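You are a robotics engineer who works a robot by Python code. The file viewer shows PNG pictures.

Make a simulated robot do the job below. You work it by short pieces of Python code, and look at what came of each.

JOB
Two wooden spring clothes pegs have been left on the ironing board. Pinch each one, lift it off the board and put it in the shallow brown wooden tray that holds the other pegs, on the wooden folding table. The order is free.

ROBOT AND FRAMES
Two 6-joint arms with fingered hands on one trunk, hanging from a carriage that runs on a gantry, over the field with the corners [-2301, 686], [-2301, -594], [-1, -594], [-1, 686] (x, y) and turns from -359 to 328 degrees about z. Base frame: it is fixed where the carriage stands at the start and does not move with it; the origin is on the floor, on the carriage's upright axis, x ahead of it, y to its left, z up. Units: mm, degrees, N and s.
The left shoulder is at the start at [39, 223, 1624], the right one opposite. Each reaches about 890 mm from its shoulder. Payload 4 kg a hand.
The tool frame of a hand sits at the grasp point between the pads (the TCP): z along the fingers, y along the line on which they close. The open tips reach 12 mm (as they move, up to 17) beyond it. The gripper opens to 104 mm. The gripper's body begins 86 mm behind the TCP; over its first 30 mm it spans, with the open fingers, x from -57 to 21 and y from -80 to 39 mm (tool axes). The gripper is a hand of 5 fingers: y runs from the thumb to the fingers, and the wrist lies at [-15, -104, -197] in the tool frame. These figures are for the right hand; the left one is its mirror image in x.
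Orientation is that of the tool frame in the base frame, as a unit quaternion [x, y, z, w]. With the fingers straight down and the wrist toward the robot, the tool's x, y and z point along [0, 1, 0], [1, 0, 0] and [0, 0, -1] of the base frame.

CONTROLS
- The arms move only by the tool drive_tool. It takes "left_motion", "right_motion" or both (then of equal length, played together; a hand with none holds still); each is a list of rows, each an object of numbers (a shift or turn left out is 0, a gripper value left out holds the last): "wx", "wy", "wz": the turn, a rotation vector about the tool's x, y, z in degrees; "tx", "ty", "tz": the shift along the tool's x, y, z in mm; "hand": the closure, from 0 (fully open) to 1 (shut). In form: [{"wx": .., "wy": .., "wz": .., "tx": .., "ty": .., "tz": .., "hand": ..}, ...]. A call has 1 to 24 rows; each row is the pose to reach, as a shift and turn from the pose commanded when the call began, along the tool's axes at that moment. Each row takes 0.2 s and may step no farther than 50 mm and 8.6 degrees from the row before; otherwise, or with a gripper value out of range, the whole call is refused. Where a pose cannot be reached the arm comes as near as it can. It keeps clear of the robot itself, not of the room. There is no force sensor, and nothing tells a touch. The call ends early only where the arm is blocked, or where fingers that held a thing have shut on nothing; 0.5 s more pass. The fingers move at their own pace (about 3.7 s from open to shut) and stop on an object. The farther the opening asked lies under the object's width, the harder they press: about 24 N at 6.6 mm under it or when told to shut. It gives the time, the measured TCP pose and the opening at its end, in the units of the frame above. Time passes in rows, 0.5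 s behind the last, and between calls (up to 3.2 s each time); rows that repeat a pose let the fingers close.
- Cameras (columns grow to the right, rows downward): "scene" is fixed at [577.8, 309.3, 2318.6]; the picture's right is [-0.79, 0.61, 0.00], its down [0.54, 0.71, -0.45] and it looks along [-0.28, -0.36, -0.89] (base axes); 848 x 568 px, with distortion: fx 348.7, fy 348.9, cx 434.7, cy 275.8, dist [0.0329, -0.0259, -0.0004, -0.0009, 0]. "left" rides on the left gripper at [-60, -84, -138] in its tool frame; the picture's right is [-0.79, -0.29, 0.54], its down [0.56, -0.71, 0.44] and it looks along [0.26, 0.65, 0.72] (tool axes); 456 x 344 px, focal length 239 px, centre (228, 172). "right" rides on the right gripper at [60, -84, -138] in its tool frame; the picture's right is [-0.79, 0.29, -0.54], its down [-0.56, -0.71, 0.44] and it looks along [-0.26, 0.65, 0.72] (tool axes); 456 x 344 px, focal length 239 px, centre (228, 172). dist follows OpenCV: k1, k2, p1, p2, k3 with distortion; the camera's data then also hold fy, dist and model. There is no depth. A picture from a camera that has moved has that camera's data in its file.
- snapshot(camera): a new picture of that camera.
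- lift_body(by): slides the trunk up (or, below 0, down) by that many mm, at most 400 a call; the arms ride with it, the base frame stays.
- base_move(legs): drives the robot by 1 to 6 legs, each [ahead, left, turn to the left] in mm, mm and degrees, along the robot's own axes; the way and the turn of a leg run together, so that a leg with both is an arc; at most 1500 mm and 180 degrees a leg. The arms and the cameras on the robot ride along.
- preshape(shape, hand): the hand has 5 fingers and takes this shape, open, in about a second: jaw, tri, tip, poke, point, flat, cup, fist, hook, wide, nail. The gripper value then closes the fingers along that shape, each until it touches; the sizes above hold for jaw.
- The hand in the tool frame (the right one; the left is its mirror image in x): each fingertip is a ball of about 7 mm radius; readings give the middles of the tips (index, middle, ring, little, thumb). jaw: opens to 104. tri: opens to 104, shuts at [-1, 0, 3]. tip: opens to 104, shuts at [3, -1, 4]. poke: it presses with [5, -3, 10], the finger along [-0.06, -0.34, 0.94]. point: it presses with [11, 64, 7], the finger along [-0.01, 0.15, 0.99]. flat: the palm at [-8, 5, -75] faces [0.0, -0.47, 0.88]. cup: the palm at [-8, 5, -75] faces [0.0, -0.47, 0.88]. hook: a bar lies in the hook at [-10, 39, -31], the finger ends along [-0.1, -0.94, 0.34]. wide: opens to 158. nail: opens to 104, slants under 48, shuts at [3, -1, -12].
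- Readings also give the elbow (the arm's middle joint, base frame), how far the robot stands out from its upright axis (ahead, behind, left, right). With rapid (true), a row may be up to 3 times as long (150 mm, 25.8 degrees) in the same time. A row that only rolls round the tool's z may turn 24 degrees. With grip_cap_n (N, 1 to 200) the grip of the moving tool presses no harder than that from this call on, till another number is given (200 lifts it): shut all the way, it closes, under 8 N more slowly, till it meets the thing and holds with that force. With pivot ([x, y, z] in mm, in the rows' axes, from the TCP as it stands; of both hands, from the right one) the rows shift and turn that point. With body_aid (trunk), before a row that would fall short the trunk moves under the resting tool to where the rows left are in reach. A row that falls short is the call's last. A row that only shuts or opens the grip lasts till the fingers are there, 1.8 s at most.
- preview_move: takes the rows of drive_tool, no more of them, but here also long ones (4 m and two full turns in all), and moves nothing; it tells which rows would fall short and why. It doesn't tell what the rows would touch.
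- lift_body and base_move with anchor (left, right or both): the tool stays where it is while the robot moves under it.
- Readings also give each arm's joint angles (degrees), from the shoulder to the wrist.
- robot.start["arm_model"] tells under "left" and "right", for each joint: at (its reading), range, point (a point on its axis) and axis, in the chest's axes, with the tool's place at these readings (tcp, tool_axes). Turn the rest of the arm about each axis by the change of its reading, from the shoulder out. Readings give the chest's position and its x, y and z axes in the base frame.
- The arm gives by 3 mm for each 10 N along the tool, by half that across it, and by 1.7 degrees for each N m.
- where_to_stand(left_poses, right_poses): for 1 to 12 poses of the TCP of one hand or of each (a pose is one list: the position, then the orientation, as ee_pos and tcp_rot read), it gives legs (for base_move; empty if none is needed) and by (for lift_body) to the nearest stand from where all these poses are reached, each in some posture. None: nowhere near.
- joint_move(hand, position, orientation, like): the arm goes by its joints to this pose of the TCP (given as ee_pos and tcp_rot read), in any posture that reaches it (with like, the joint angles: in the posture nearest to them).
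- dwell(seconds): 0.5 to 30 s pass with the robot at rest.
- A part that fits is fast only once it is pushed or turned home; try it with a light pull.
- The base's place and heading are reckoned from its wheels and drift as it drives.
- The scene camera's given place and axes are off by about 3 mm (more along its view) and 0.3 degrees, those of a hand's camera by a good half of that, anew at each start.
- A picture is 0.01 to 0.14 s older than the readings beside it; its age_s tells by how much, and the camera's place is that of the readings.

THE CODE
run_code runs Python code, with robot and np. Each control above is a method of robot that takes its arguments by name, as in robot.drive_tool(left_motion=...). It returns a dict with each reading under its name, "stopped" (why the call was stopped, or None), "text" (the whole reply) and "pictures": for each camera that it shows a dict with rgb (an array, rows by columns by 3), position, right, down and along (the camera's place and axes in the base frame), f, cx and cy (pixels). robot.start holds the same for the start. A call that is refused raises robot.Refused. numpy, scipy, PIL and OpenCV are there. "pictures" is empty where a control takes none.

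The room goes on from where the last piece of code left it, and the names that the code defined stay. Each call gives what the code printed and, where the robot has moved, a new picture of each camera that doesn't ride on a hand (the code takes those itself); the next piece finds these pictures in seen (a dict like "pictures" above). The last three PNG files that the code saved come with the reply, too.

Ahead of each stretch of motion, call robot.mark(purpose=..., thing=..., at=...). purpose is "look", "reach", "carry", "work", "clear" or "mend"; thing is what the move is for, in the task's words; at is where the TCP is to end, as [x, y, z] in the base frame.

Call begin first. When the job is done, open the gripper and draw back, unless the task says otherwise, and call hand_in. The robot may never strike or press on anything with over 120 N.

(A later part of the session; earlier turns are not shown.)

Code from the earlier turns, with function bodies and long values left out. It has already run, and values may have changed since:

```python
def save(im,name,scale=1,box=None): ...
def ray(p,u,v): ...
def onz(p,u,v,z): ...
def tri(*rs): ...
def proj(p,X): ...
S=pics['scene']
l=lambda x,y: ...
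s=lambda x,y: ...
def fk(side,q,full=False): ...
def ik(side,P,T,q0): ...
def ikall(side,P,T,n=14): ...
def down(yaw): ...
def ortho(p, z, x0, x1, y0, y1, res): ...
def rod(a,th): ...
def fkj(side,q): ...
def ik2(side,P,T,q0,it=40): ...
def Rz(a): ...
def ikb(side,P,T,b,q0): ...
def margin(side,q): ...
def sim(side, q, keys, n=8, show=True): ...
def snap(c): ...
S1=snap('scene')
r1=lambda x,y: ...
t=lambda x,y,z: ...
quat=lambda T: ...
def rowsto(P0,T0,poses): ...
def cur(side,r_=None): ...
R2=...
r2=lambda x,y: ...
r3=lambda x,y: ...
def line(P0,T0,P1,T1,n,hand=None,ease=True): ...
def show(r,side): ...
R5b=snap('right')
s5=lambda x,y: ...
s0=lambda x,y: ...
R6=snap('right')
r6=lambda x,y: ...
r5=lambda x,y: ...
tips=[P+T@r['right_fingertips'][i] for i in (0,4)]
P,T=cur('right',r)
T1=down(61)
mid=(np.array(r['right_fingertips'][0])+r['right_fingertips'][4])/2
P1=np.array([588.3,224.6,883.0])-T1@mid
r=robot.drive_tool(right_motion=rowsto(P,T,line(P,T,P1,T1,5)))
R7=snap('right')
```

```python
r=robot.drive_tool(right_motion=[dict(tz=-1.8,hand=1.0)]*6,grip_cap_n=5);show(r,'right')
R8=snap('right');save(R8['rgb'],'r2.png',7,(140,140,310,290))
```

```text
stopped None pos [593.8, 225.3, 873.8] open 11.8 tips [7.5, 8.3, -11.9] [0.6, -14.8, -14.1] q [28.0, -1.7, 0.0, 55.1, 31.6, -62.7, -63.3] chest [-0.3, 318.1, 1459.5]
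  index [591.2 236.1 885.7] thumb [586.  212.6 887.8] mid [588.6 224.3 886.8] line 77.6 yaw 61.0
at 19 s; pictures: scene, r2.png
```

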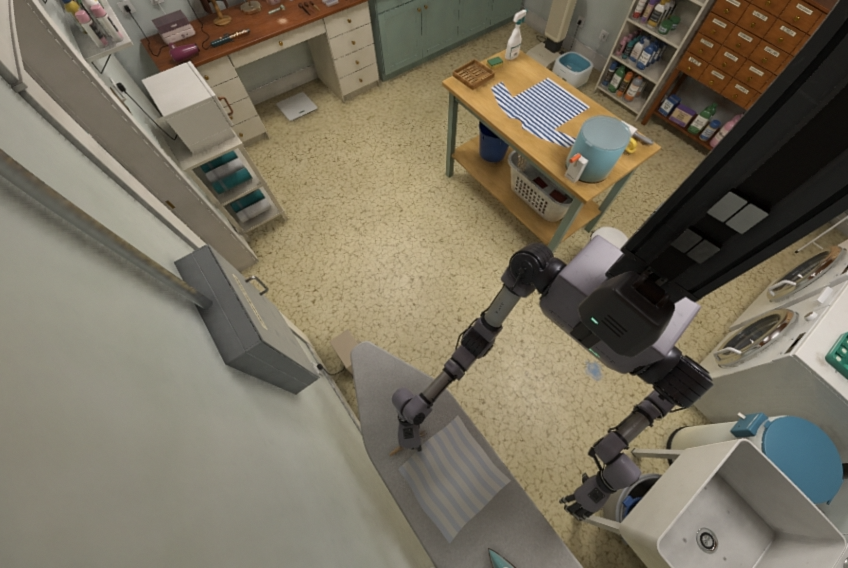

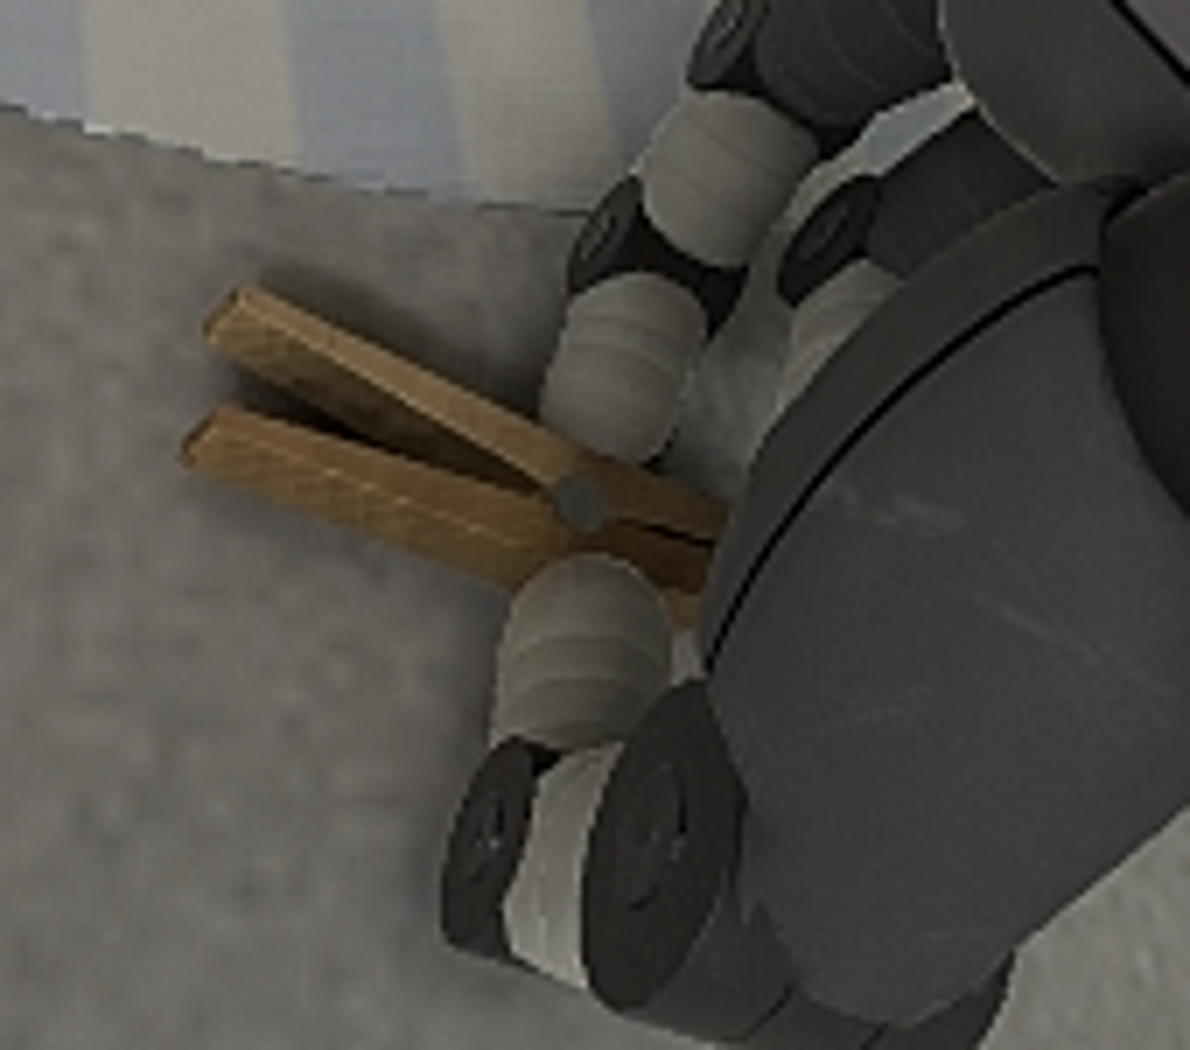

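```python
robot.mark(purpose='carry',thing='near clothes peg',at=[594,225,920])
r=robot.drive_tool(right_motion=[dict(tz=-z) for z in (6,14,22,30,38,48)]);show(r,'right')
R9=snap('right');save(R9['rgb'],'r2.png',7,(140,140,310,290))
```

```text
stopped None pos [590.4, 224.2, 917.3] open 9.3 tips [7.2, 9.5, -12.5] [0.2, -14.7, -13.4] q [25.3, -2.0, 0.0, 67.5, 29.1, -71.1, -57.9] chest [-0.6, 318.1, 1459.5]
  index [588.6 235.9 929.8] thumb [583.  211.4 930.6] mid [585.8 223.7 930.2] line 77.2 yaw 61.0
at 21 s; pictures: scene, r2.png
```

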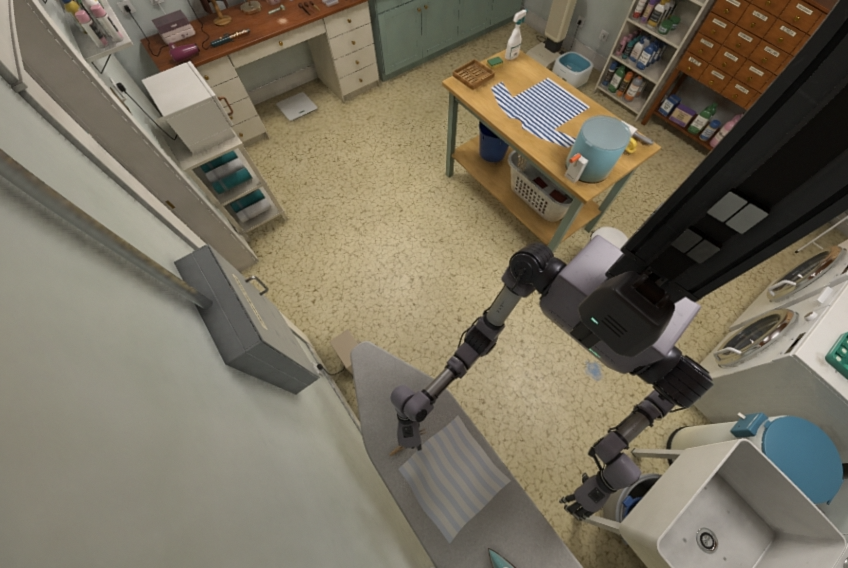

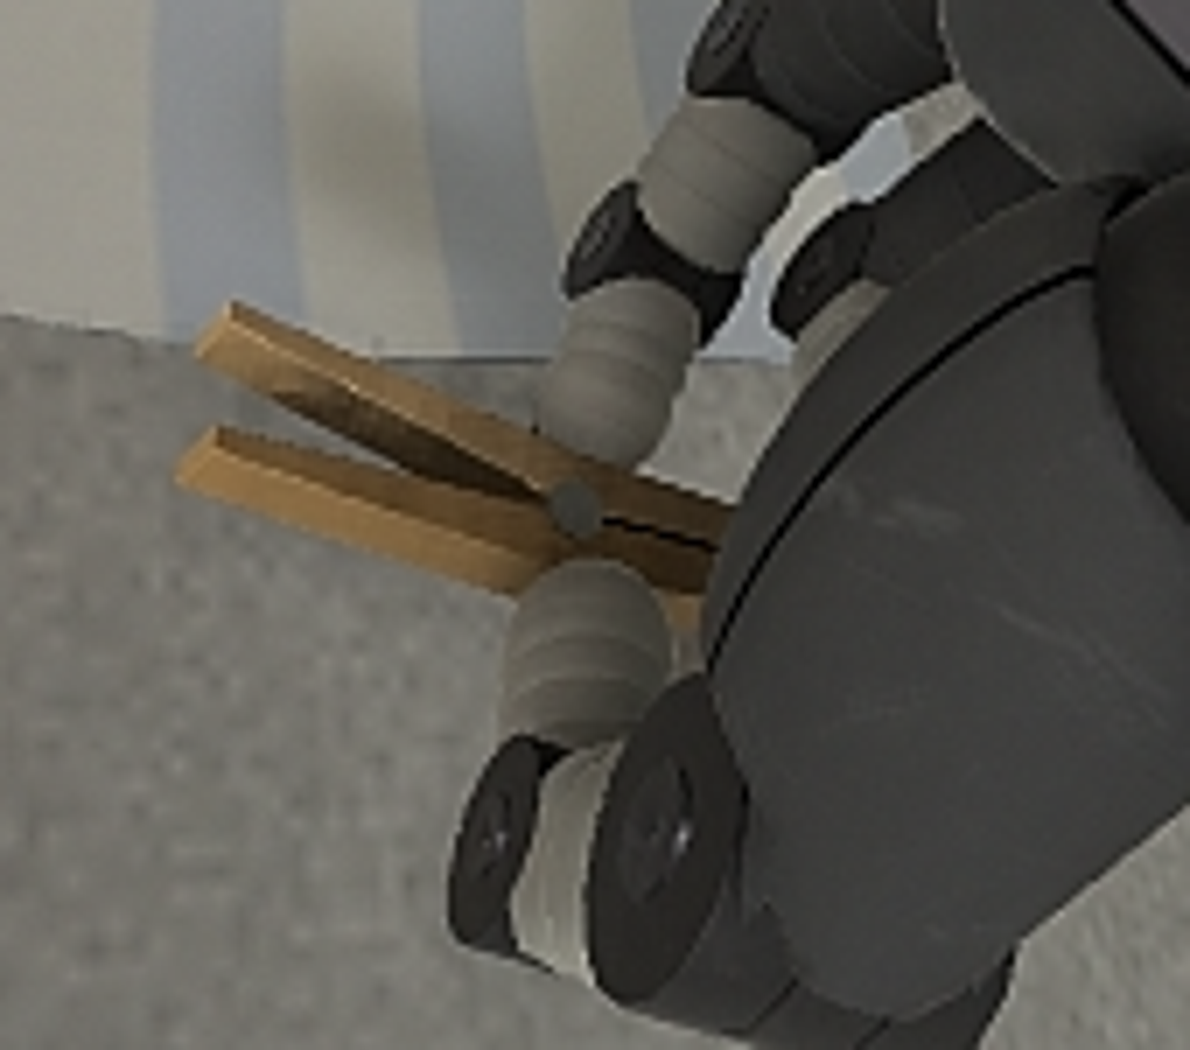

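```python
robot.mark(purpose='reach',thing='far clothes peg on the ironing board',at=[672,220,903])
r=robot.preshape(shape='nail',hand='left')
r=robot.base_move(legs=[[0,0,-59]]);show(r,'left');show(r,'right');print(r['robot x, y, heading'])
L2=snap('left');save(L2['rgb'],'l.png',2)
R10=snap('right');save(R10['rgb'],'r.png',2)
```

```text
stopped None pos [448.2, 281.5, 944.7] open 99.1 tips [-11.4, 57.2, 3.1] [0.2, -60.0, 2.5] q [-33.1, 17.7, 0.0, 123.2, 7.5, -52.5, 12.1] chest [-0.5, 318.2, 1459.5]
  index [474.6 229.5 941.6] thumb [411.3 328.8 942.2] mid [442.9 279.1 941.9] line -57.5 yaw -51.8
stopped None pos [225.5, -236.4, 916.8] open 9.2 tips [7.2, 9.5, -12.5] [0.9, -14.7, -13.4] q [25.3, -2.0, 0.0, 67.4, 29.2, -71.0, -58.0] chest [-0.5, 318.2, 1459.5]
  index [ 234.6 -228.8  929.4] thumb [ 210.7 -236.1  930.1] mid [ 222.6 -232.5  929.7] line 17.0 yaw 2.4
[1.1, 320.6, -51.8]
at 25 s; pictures: scene, l.png, r.png
```

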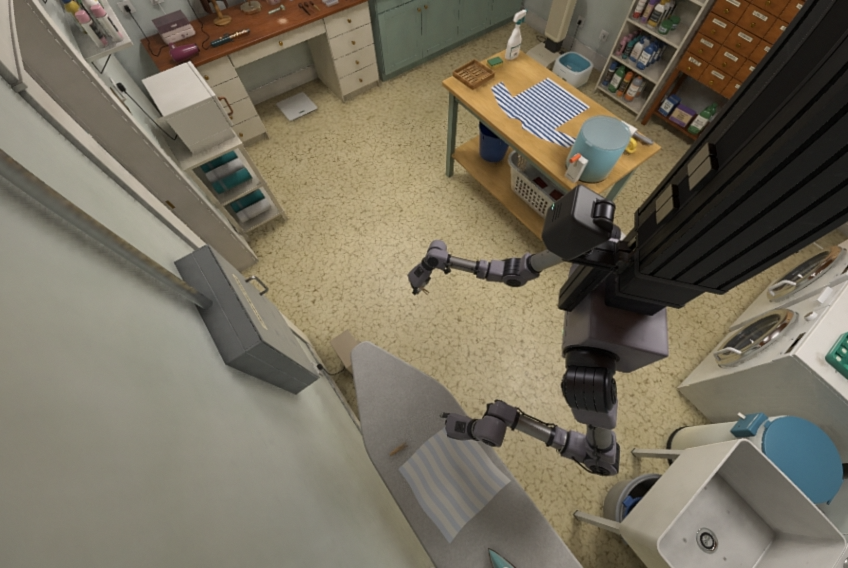

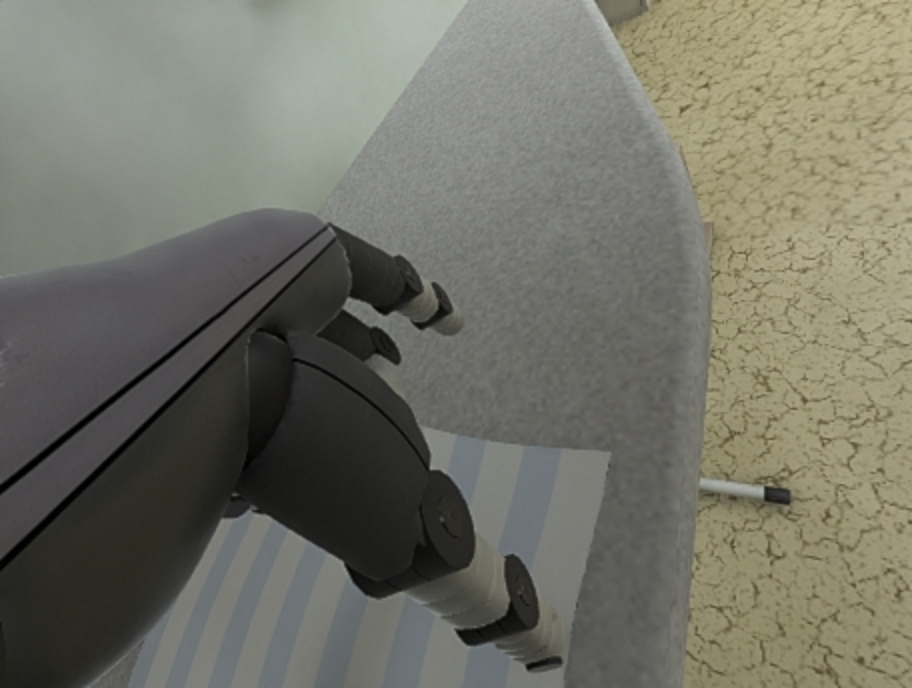

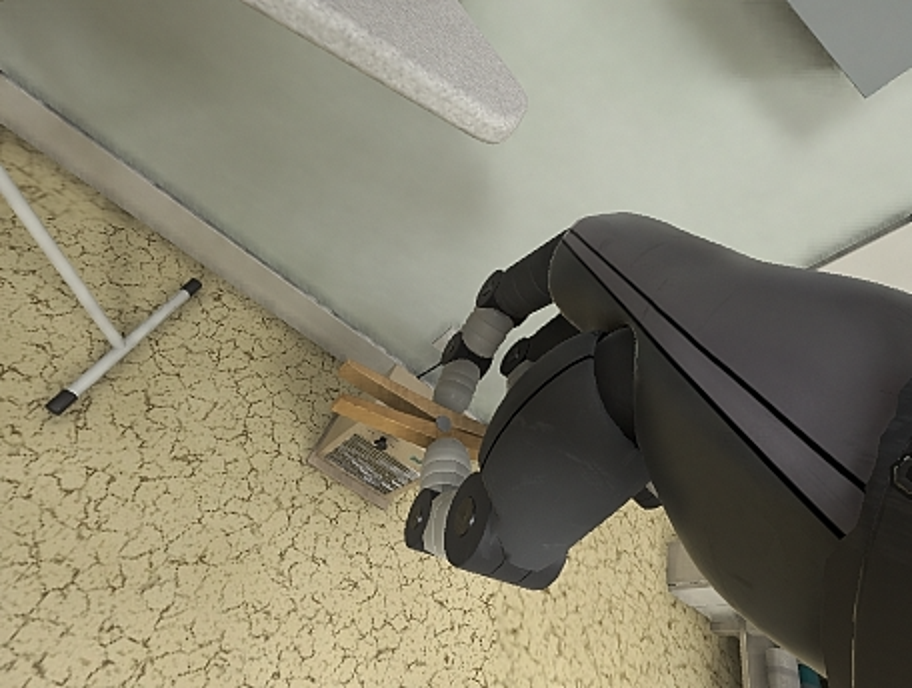

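```python
P,T=cur('left',r)
T1=down(-84.5);P1=np.array([669.5,220.3,907])-T1@[-4.6,-1.1,0]
rows=rowsto(P,T,line(P,T,P1,T1,13,0.74))
pv=robot.preview_move(left_motion=rows+rowsto(P,T,[(P1-[0,0,40],T1)]))['text'];print(pv[:200])
if 'every row is in reach' in pv:
    robot.mark(purpose='reach',thing='far clothes peg on the ironing board',at=[float(x) for x in P1])
    r=robot.drive_tool(left_motion=rows);show(r,'left')
    L3=snap('left');save(L3['rgb'],'l.png',2.5);save(L3['rgb'],'l2.png',8,(170,160,330,290))
```

```text
every row is in reach
left fingertips at the last pose, as now bent (base frame): [[668.0, 162.0, 863.0], [683.0, 225.0, 913.0], [699.0, 229.0, 921.0], [715.0, 234.0, 928.0], [668.0, 279.0, 864.0]]
stopped None pos [673.3, 218.8, 905.2] open 27.3 tips [-7.8, 20.1, -12.0] [-0.2, -20.6, -12.5] q [12.3, 33.0, 0.0, 69.8, 60.9, -59.9, -52.8] chest [-0.6, 318.0, 1459.5]
  index [667.4 198.1 917.2] thumb [671.1 239.3 917.7] mid [669.2 218.7 917.4] line -95.2 yaw -84.6
at 28 s; pictures: scene, l.png, l2.png
```

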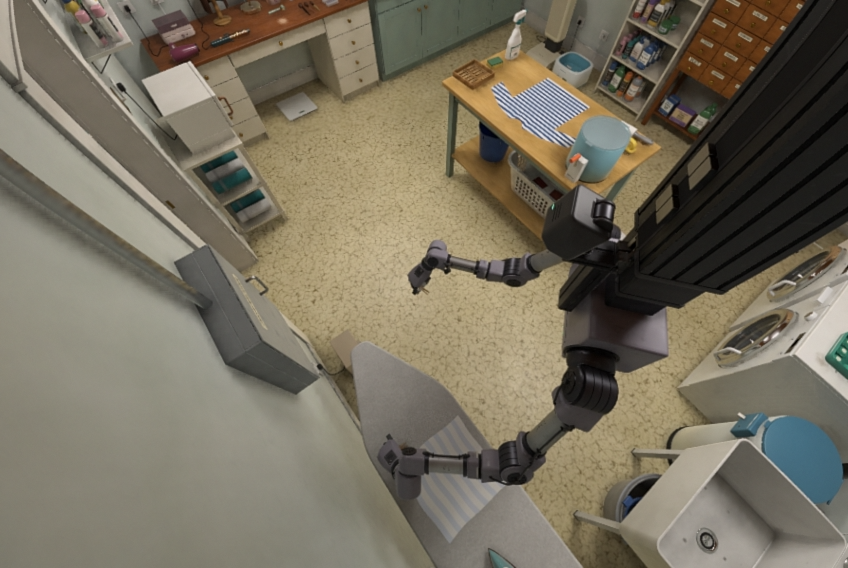

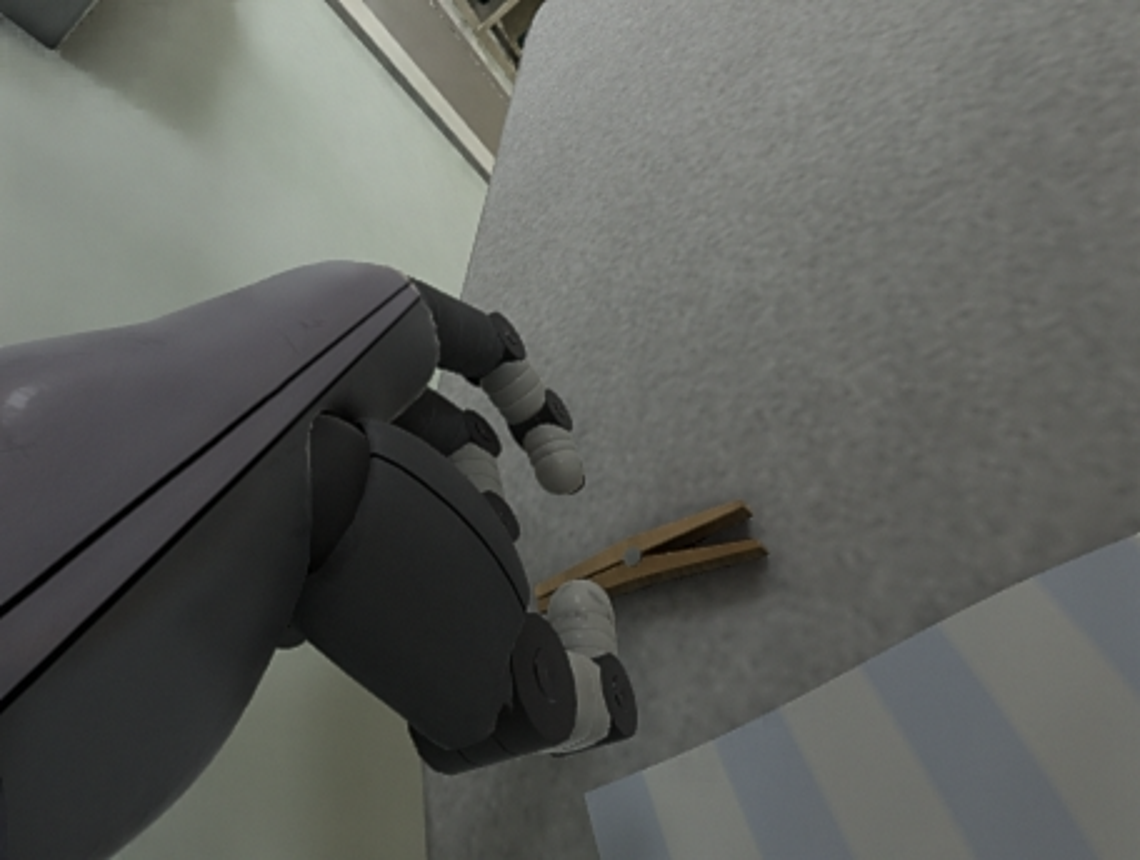

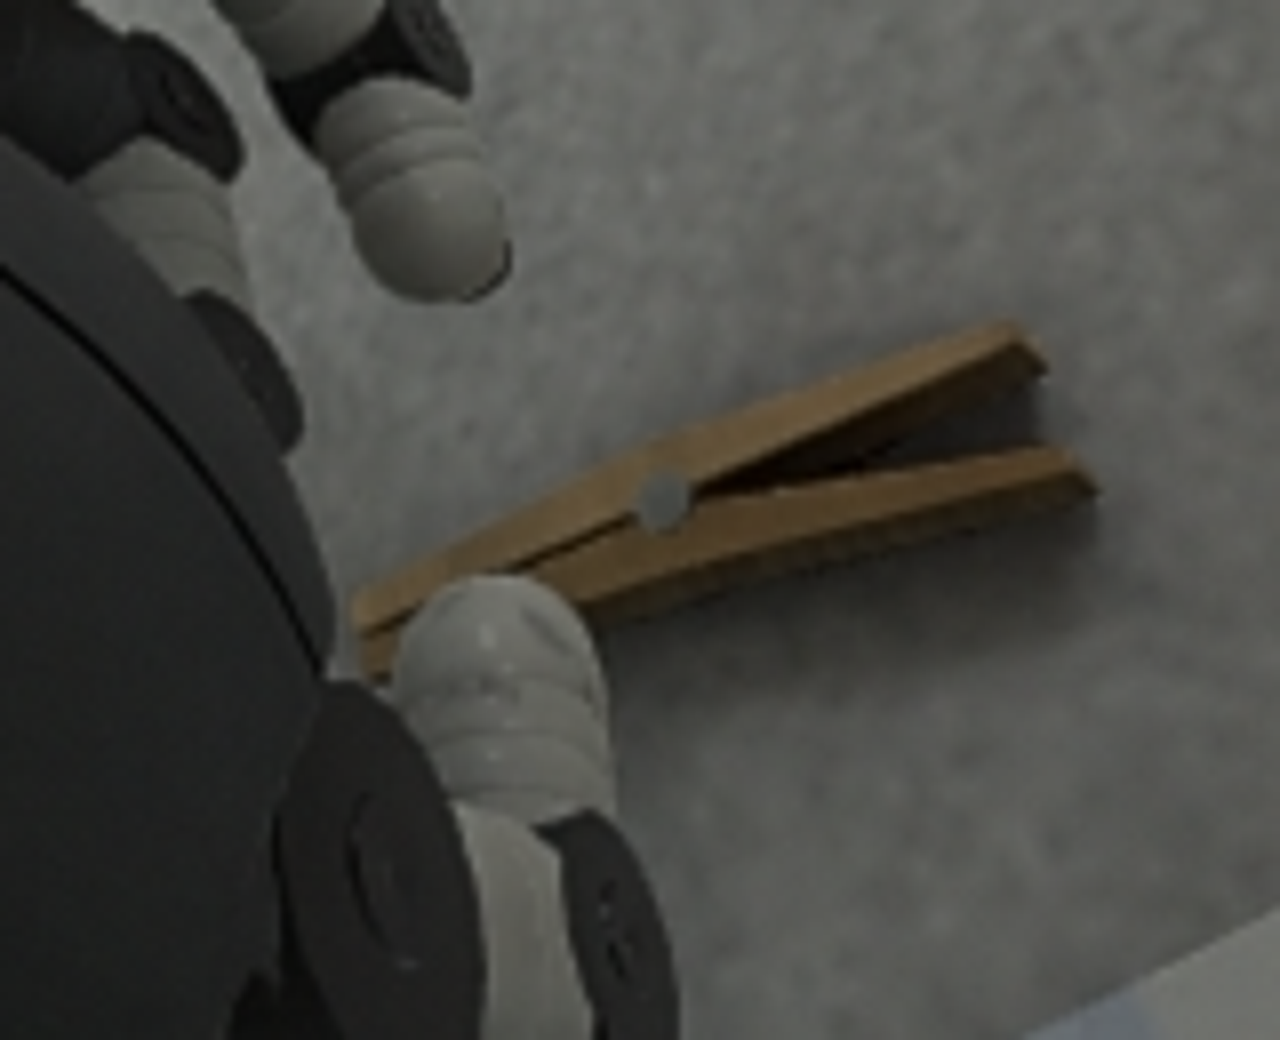

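```python
P,T=cur('left',r)
tips=[P+T@r['left_fingertips'][i] for i in (0,4)]
print((proj(L3,tips)-[170,160])*8, 'cam in tool',T.T@(L3['position']-P))
for z in [884,887,890]:
    f=lambda x,y:onz(L3,170+x/8,160+y/8,z)
    sp=f(665,500);tm=(f(1015,328)+f(1065,457))/2;n=f(358,636)
    print(z,'spring',sp,'tailmid',tm,np.linalg.norm(sp-tm),np.linalg.norm(n-tm),'dir',np.degrees(np.arctan2(*(n-tm)[[1,0]])))
print(tri(ray(L3,170+665/8,160+500/8),l(260,222)),tri(ray(L3,170+665/8,160+500/8),r3(1127,297)))
```

```text
[[444.4 237.2]
 [513.5 691.1]] cam in tool [ -60.   -81.5 -139.3]
884 spring [667.7 213.8 884. ] tailmid [630.8 220.5 884. ] 37.519139273315766 74.38637702510198 dir -6.627258044511897
887 spring [666.6 215.3 887. ] tailmid [630.4 221.9 887. ] 36.81609481472766 72.99250362675528 dir -6.627258044511919
890 spring [665.4 216.8 890. ] tailmid [629.9 223.3 890. ] 36.11305035613955 71.59863022840857 dir -6.627258044511919
(array([664.7, 217.5, 892.6]), [0.6, 0.6]) (array([663.8, 218.4, 890.4]), [1.7, 1.7])
at 28 s; pictures: none, as the robot has not moved
```

```python
T1=down(-83.5);mid=(np.array(r['left_fingertips'][0])+r['left_fingertips'][4])/2
P1=np.array([666.3,216.7,884.5])-T1@mid;print(P1)
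robot.mark(purpose='reach',thing='far clothes peg on the ironing board',at=[float(x) for x in P1])
r=robot.drive_tool(left_motion=rowsto(P,T,line(P,T,P1,T1,5)));show(r,'left')
L4=snap('left');save(L4['rgb'],'l2.png',7,(146,140,316,290))
```

```text
[670.3 216.9 872.2]
stopped None pos [670.8, 217.2, 873.4] open 27.5 tips [-8.0, 19.6, -11.5] [-0.2, -20.6, -12.5] q [14.3, 30.3, 0.0, 62.6, 60.7, -56.7, -57.1] chest [-0.5, 318.2, 1459.5]
  index [665.1 196.8 884.9] thumb [668.3 237.7 885.9] mid [666.7 217.3 885.4] line -94.4 yaw -83.5
at 29 s; pictures: scene, l2.png
```

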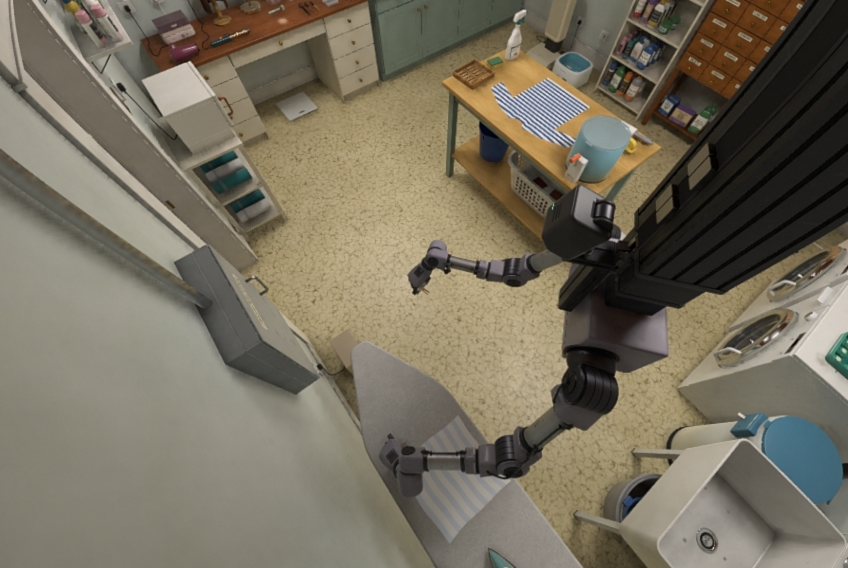

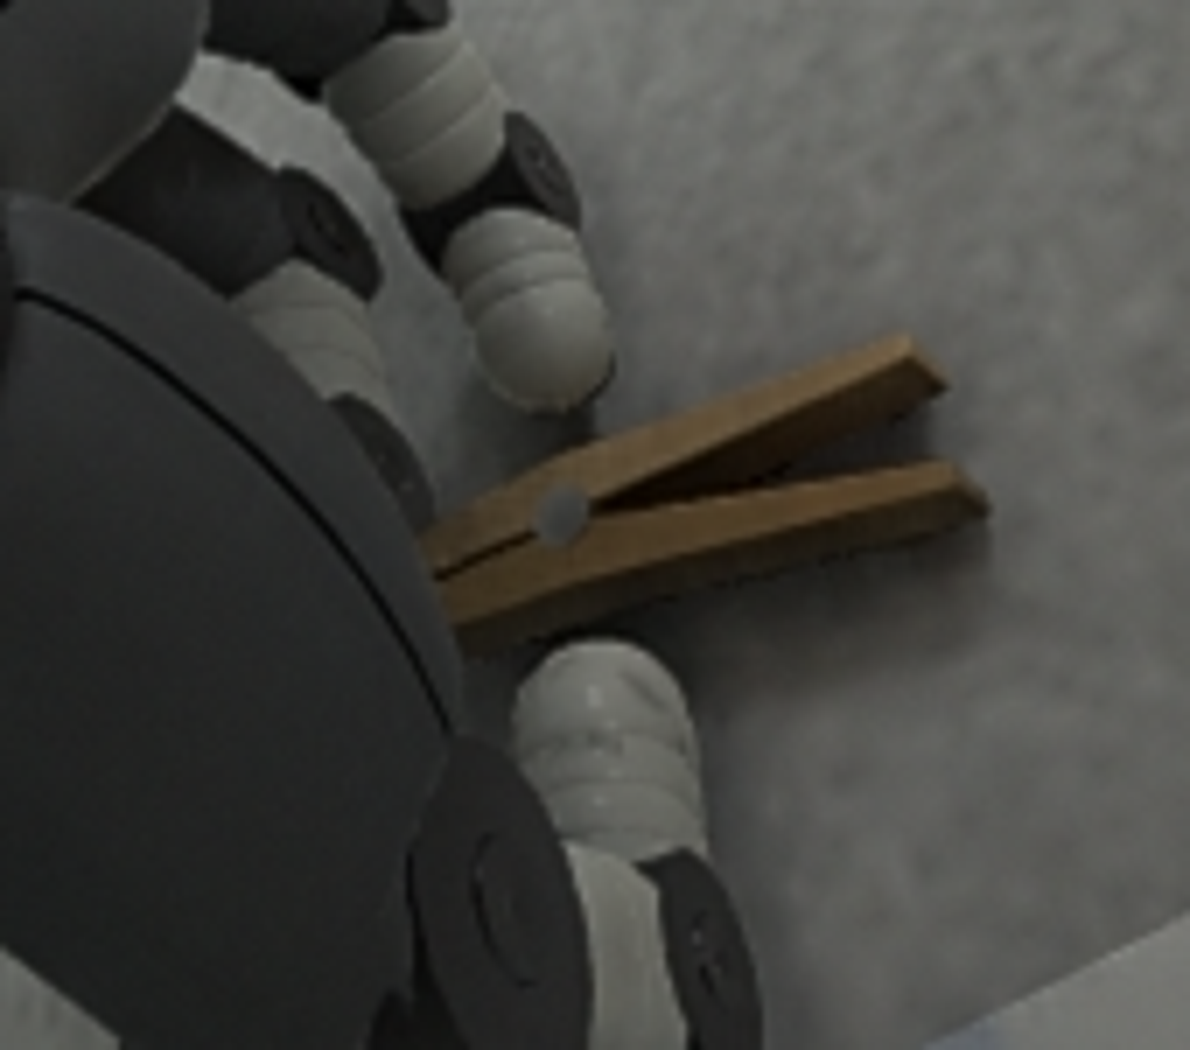

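```python
r=robot.drive_tool(left_motion=[dict(tz=0.6,hand=1.0)]*6,grip_cap_n=5);show(r,'left')
L5=snap('left');save(L5['rgb'],'l1.png',6,(146,140,316,290))
if 8<r['left_opening']<15:
    robot.mark(purpose='carry',thing='far clothes peg',at=[670,217,920])
    r=robot.drive_tool(left_motion=[dict(tz=-z) for z in (6,14,22,30,38,48)]);show(r,'left')
    L6=snap('left');save(L6['rgb'],'l2.png',6,(146,140,316,290))
```

```text
stopped None pos [671.0, 216.9, 873.3] open 10.3 tips [-6.7, 9.1, -11.9] [-0.9, -15.4, -12.4] q [14.6, 30.3, 0.0, 62.3, 60.6, -57.0, -57.1] chest [-0.4, 318.1, 1459.5]
  index [665.4 207.1 885.2] thumb [668.5 232.1 885.7] mid [666.9 219.6 885.5] line -96.9 yaw -83.6
stopped None pos [669.8, 217.9, 920.2] open 9.7 tips [-7.3, 9.7, -12.1] [-0.9, -15.4, -12.4] q [10.6, 34.0, 0.0, 74.2, 60.0, -60.8, -48.0] chest [-0.6, 318.2, 1459.5]
  index [663.7 207.4 932.3] thumb [667.3 233.1 932.7] mid [665.5 220.2 932.5] line -97.9 yaw -83.6
at 33 s; pictures: scene, l1.png, l2.png
```

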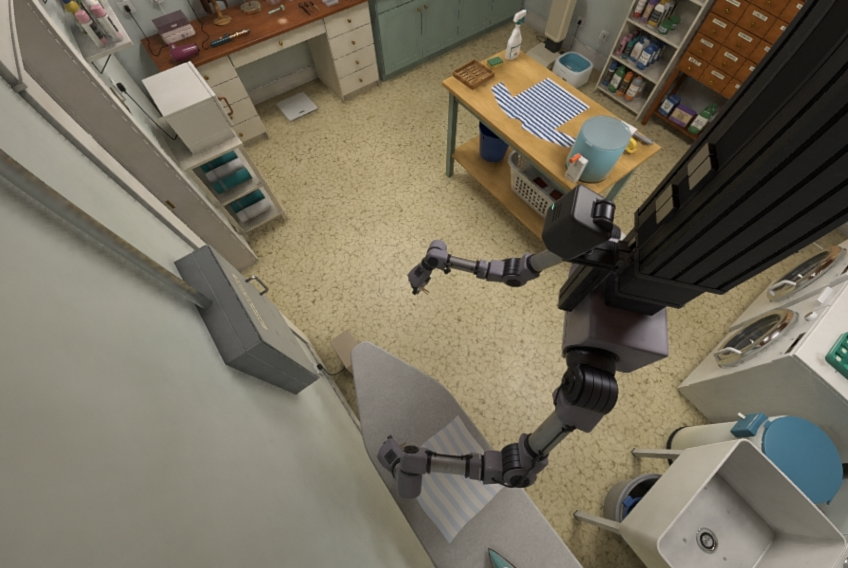

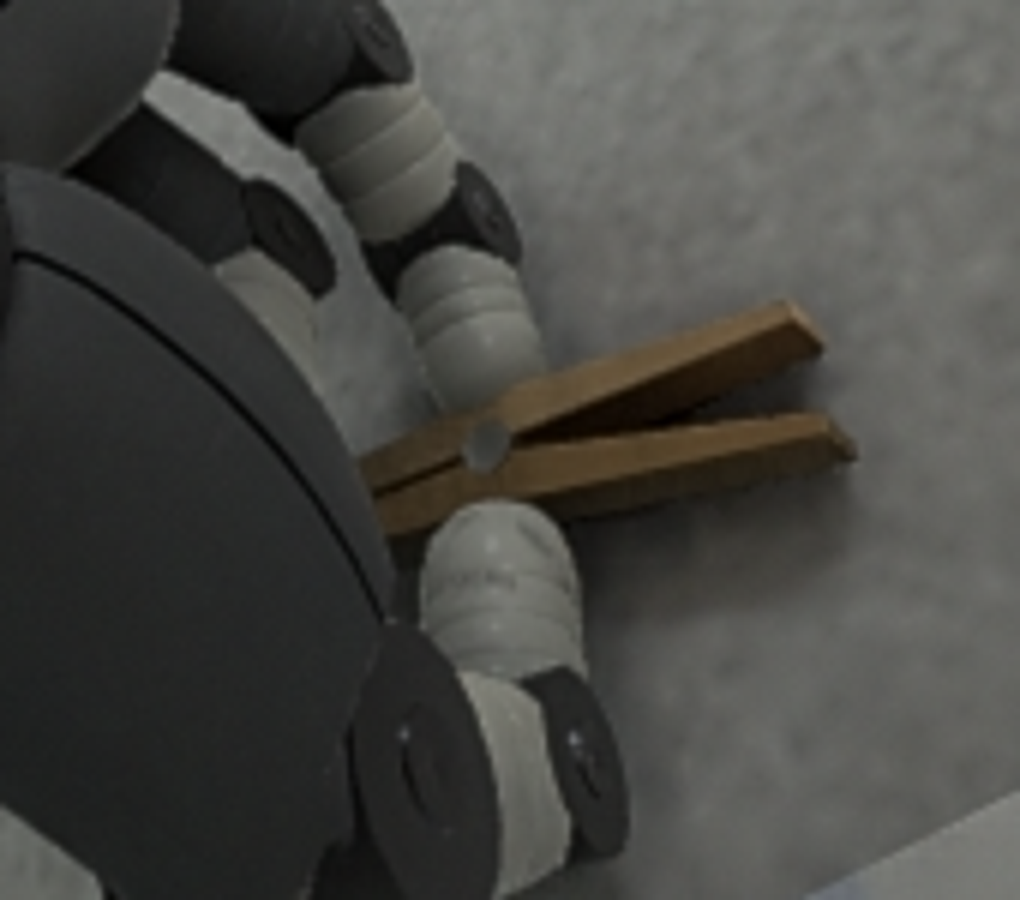

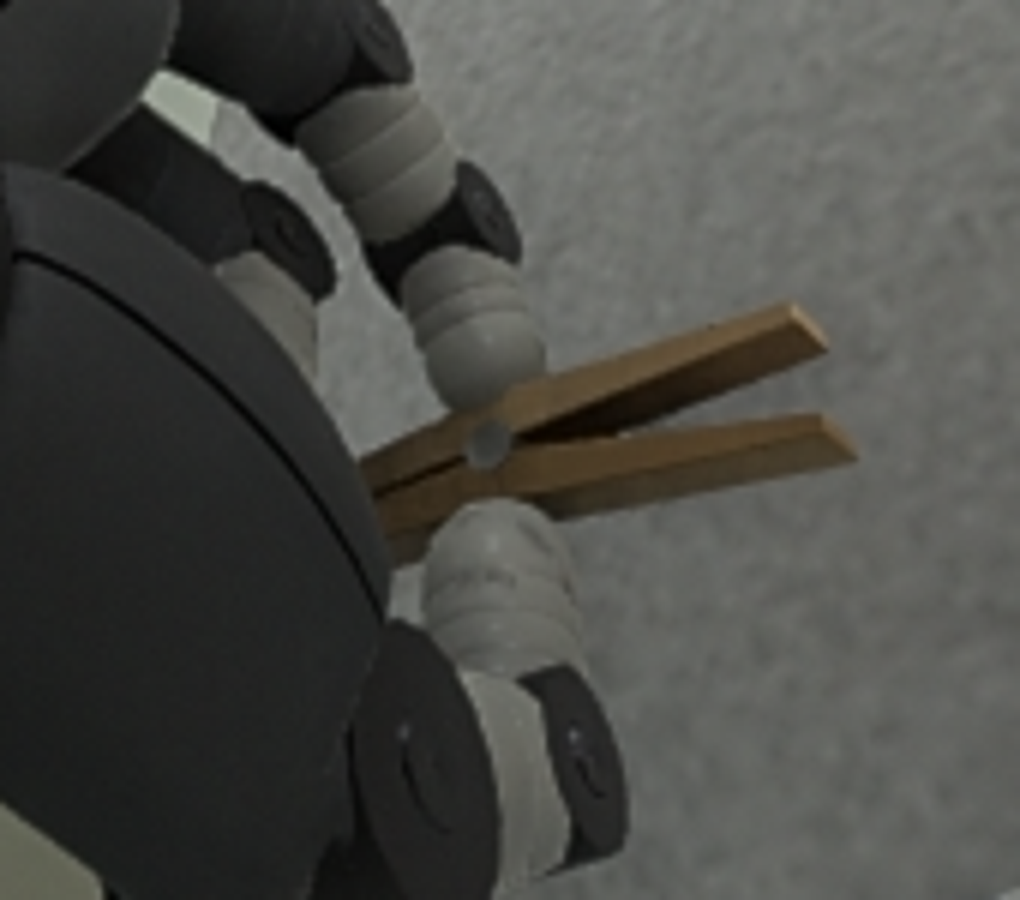

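```python
def shifted(rr,d):return (rr[0]-np.array(d),rr[1])
print('LED',tri(ray(S,521.5,241),shifted(ray(S1,618,333),[-2,316,0])))
print('bottom corner',tri(ray(S,543,261),shifted(ray(S1,648,358),[-2,316,0])))
print(r['left_elbow'],r['right_elbow'],r['stands out'])
qL=np.array(r['left_joint angles']);qR=np.array(r['right_joint angles'])
for z in [1459,1420,1380,1350]:
    b=[-900,-590,-95,z];print(z)
    for yw in [10,25,40]:
        print('  R',yw,*ikb('right',[-1000,-1265,870],down(-95+yw),b,qR),'  L',*ikb('left',[-920,-1265,870],down(-95-yw),b,qL))
S6=snap('scene')
acc=np.mean([np.asarray(snap('scene')['rgb'],float) for _ in range(6)],0);S6['rgb']=acc.astype(np.uint8)
save(ortho(S6,870,-1150,-780,-1450,-1100,0.4),'o.png')
save(S6['rgb'],'s.png',4,(480,170,720,480))
```

```text
LED (array([  92.6,   53.9, 1539.8]), [1.0, 1.0])
bottom corner (array([  89.6,  131. , 1541. ]), [1.3, 1.3])
[402.0, 479.4, 1188.3] [-33.7, 21.3, 1162.3] [640.0, 94.0, 587.0, 311.0]
1459
  R 10 [ 50.7 -17.    0.    2.  -24.2 -18.1  19.1] 38.14906573133207   L [ 48.9 -17.3   0.    4.2 -27.7 -19.   22.1] 32.10971857271719
  R 25 [ 40.2 -15.7   0.   29.   -3.2 -33.9 -15.6] 31.668946201710188   L [ 53.1 -15.4   0.    2.   -2.2 -20.  -13. ] 31.1343664630904
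  R 40 [ 43.2 -13.3   0.   27.4   9.2 -39.6 -36. ] 47.830109586236944   L [ 41.6 -13.7   0.   30.    9.1 -40.5 -36.3] 40.21764532791397
1420
  R 10 [ 54.  -17.6   0.    2.  -29.6 -20.5  25.3] 10.654362304602092   L [ 51.2 -18.    0.    5.2 -30.8 -22.8  25.3] 1.0159439786325548
  R 25 [ 45.8 -16.2   0.   23.7  -3.  -34.7 -14.5] 11.051524063284186   L [ 50.6 -16.5   0.   13.   -2.5 -28.7 -13.5] 8.515849423515276
  R 40 [ 46.1 -14.    0.   27.4  10.7 -42.7 -36.7] 23.095170379564927   L [ 58.7 -13.8   0.    2.   18.2 -29.9 -42.2] 18.618184581631013
1380
  R 10 [ 43.  -19.5   0.   30.8 -21.3 -39.4  11. ] 0.0781027629304332   L [ 40.7 -20.    0.   34.9 -21.5 -41.1  10. ] 0.010304753127245532
  R 25 [ 45.2 -17.2   0.   31.3  -3.3 -41.8 -14.8] 0.08421625931824114   L [ 42.6 -17.7   0.   35.9  -4.1 -43.9 -15. ] 0.1294173656793534
  R 40 [ 52.7 -14.5   0.   20.8  13.8 -42.7 -38.4] 0.046604174022444336   L [ 47.9 -15.    0.   29.6  11.5 -46.8 -37.1] 0.18423463049437092
1350
  R 10 [ 40.7 -20.5   0.   40.9 -20.  -46.9   7.4] 0.013978506539280367   L [ 38.8 -21.1   0.   44.  -20.4 -48.2   6.7] 0.1871343883956515
  R 25 [ 42.5 -18.1   0.   41.7  -4.2 -49.7 -15.2] 0.021413775989368382   L [ 40.6 -18.6   0.   45.   -4.9 -51.1 -15.4] 0.02857170911715395
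  R 40 [ 47.  -15.4   0.   36.9  10.1 -53.1 -35.4] 0.007911052459594791   L [ 44.6 -15.9   0.   41.    9.  -54.9 -35. ] 0.011607336383931586
at 33 s; pictures: o.png, s.png
```

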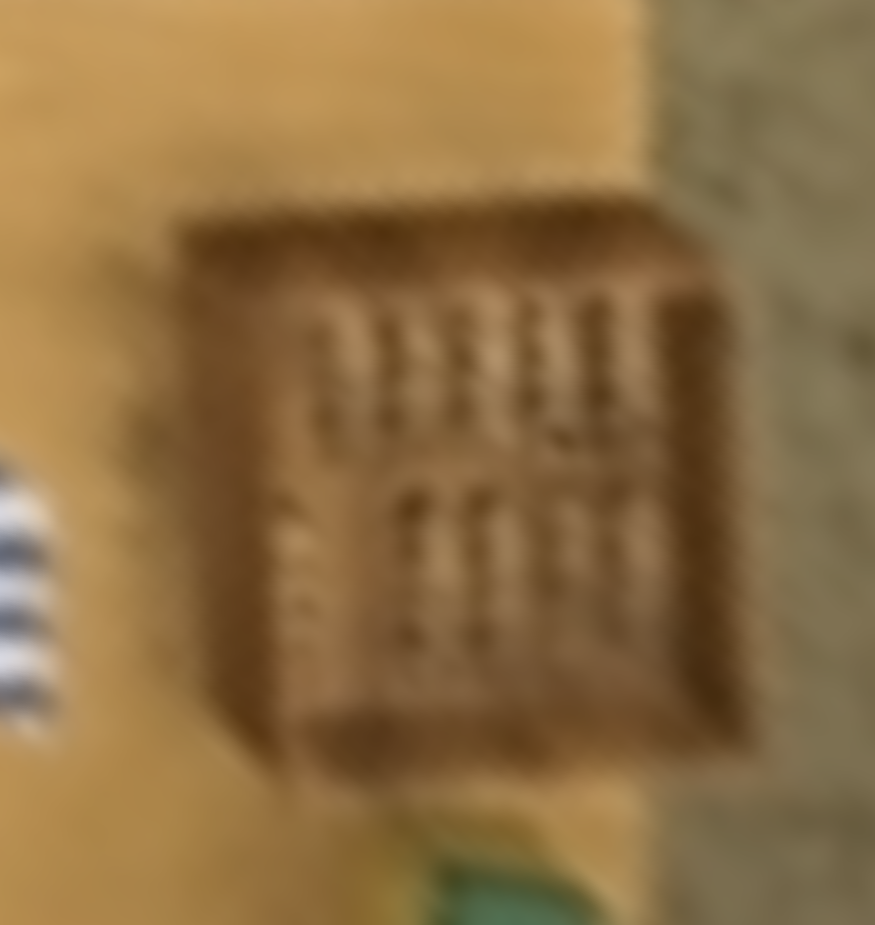

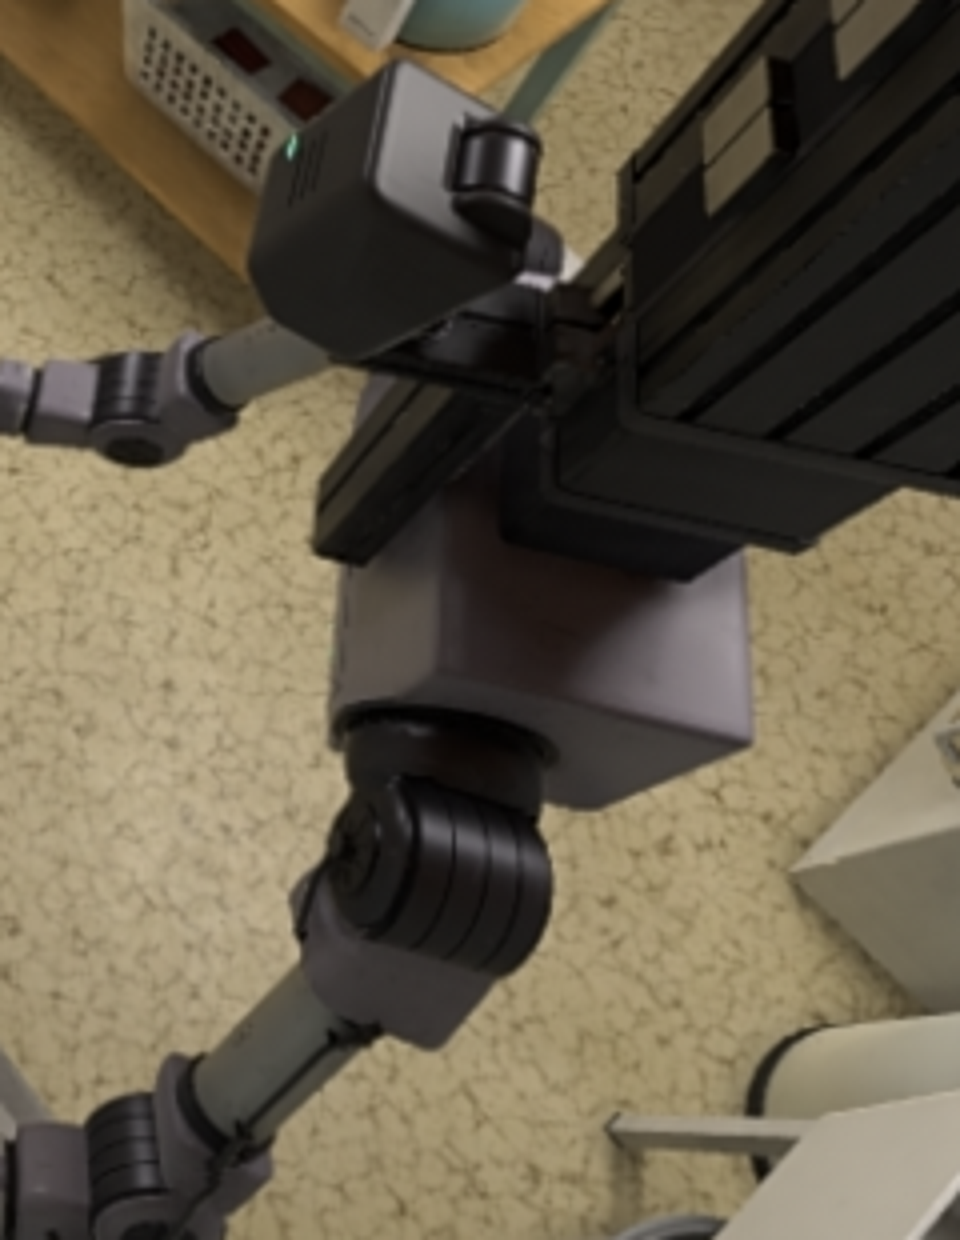

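```python
c=np.array(r['chest position']);ax=np.array(r['chest axes'])
d=np.array([-930,-586,c[2]])-c
leg=[float(d@ax[0]),float(d@ax[1]),0];print(leg)
robot.mark(purpose='carry',thing='both clothes pegs, to the wooden tray',at=[-960,-1260,885])
r=robot.base_move(legs=[leg]);show(r,'right');show(r,'left');print(r['robot x, y, heading'])
R11=snap('right');save(R11['rgb'],'r.png',2)
L7=snap('left');save(L7['rgb'],'l.png',2)
```

```text
[135.50310000000002, -1289.5677, 0]
stopped None pos [-698.8, -1142.9, 917.6] open 9.1 tips [7.2, 9.5, -12.5] [0.9, -14.7, -13.4] q [25.3, -2.0, 0.0, 67.4, 29.1, -71.0, -58.0] chest [-927.9, -588.2, 1459.5]
  index [ -689.7 -1135.3   930.2] thumb [ -713.6 -1142.6   930.9] mid [ -701.7 -1139.    930.5] line 17.1 yaw 2.5
stopped None pos [-255.4, -685.6, 920.0] open 9.8 tips [-7.5, 9.5, -12.5] [-1.2, -15.6, -13.8] q [10.7, 34.0, 0.0, 74.1, 60.1, -60.8, -48.1] chest [-927.9, -588.2, 1459.5]
  index [-261.7 -695.9  932.5] thumb [-258.3 -670.3  933.8] mid [-260.  -683.1  933.2] line -97.3 yaw -83.2
[-927.9, -587.2, -51.7]
at 40 s; pictures: scene, r.png, l.png
```

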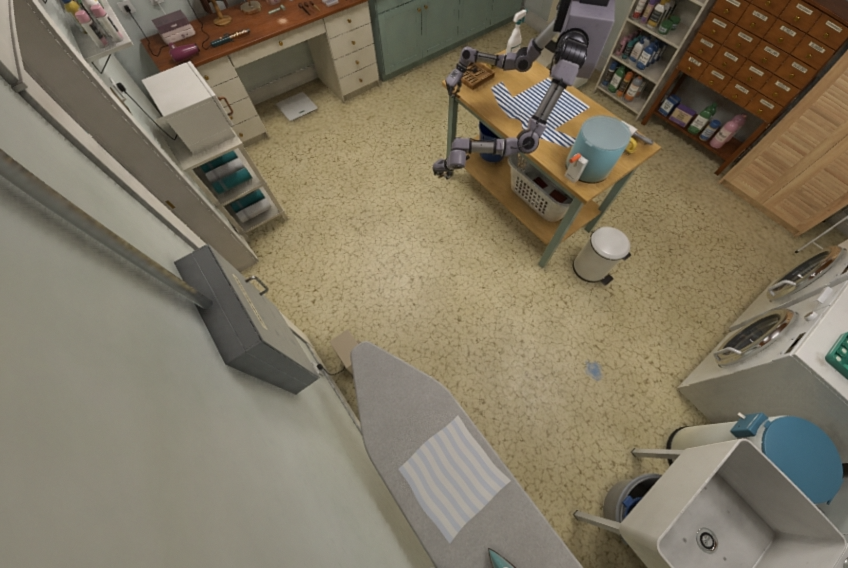

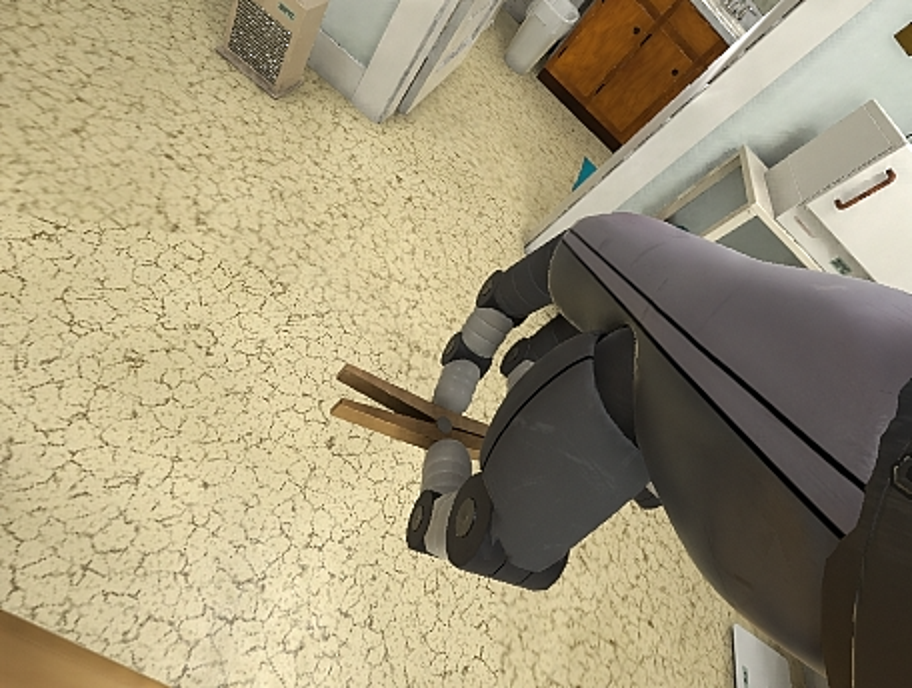

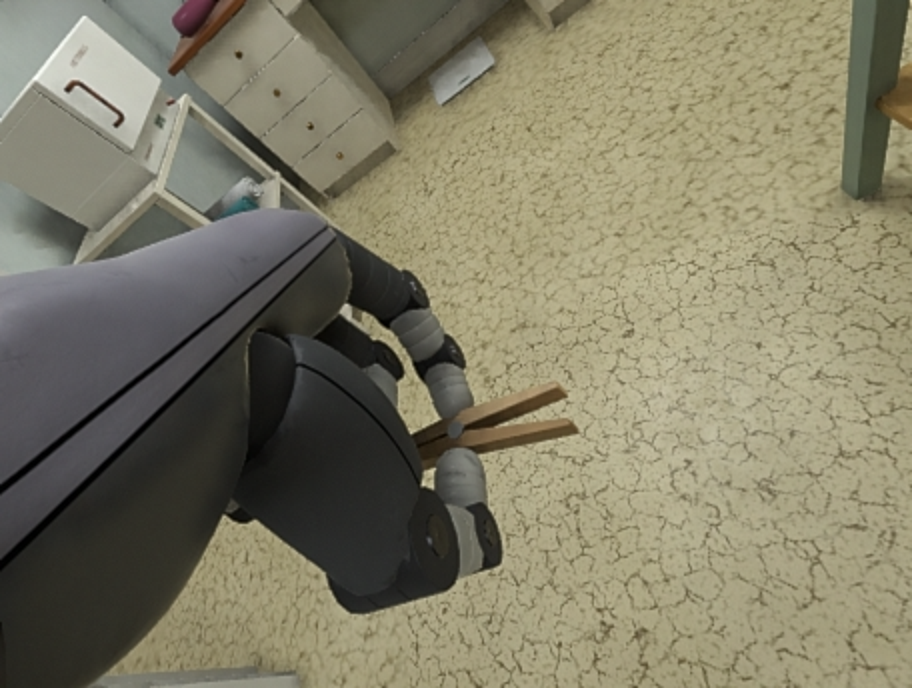

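```python
for z in [830,860,890]:
    print(z,onz(R11,0,304,z),onz(R11,84,344,z),t(62,410,z))
P,T=cur('right',r);qR=np.array(r['right_joint angles']);b=[-928,-588,-51.7,1459.5]
sim('right',qR,[(P,2.5,b),([-780,-1170,965],-30,b),([-960,-1205,960],-90,b),([-1000,-1260,865],-97,b)])
```

```text
830 [ -788.4 -1057.    830. ] [ -788.8 -1115.8   830. ] [ -803.7 -1395.9   830. ]
860 [ -788.1 -1060.8   860. ] [ -788.4 -1111.7   860. ] [ -775.9 -1361.5   860. ]
890 [ -787.7 -1064.5   890. ] [ -788.1 -1107.6   890. ] [ -748.1 -1327.2   890. ]
   [-780, -1170, 965] -30 [-928, -588, -51.7, 1459.5] [ 12.9   2.1   0.   91.1  15.8 -69.6 -22.4] err 0.0 margin 21
   [-960, -1205, 960] -90 [-928, -588, -51.7, 1459.5] [ -1.   13.    0.   98.1 -11.4 -68.8  43.3] err 0.0 margin 26
   [-1000, -1260, 865] -97 [-928, -588, -51.7, 1459.5] [  6.2  15.8   0.   69.2 -13.7 -50.2  53.7] err 0.0 margin 37
at 40 s; pictures: none, as the robot has not moved
```

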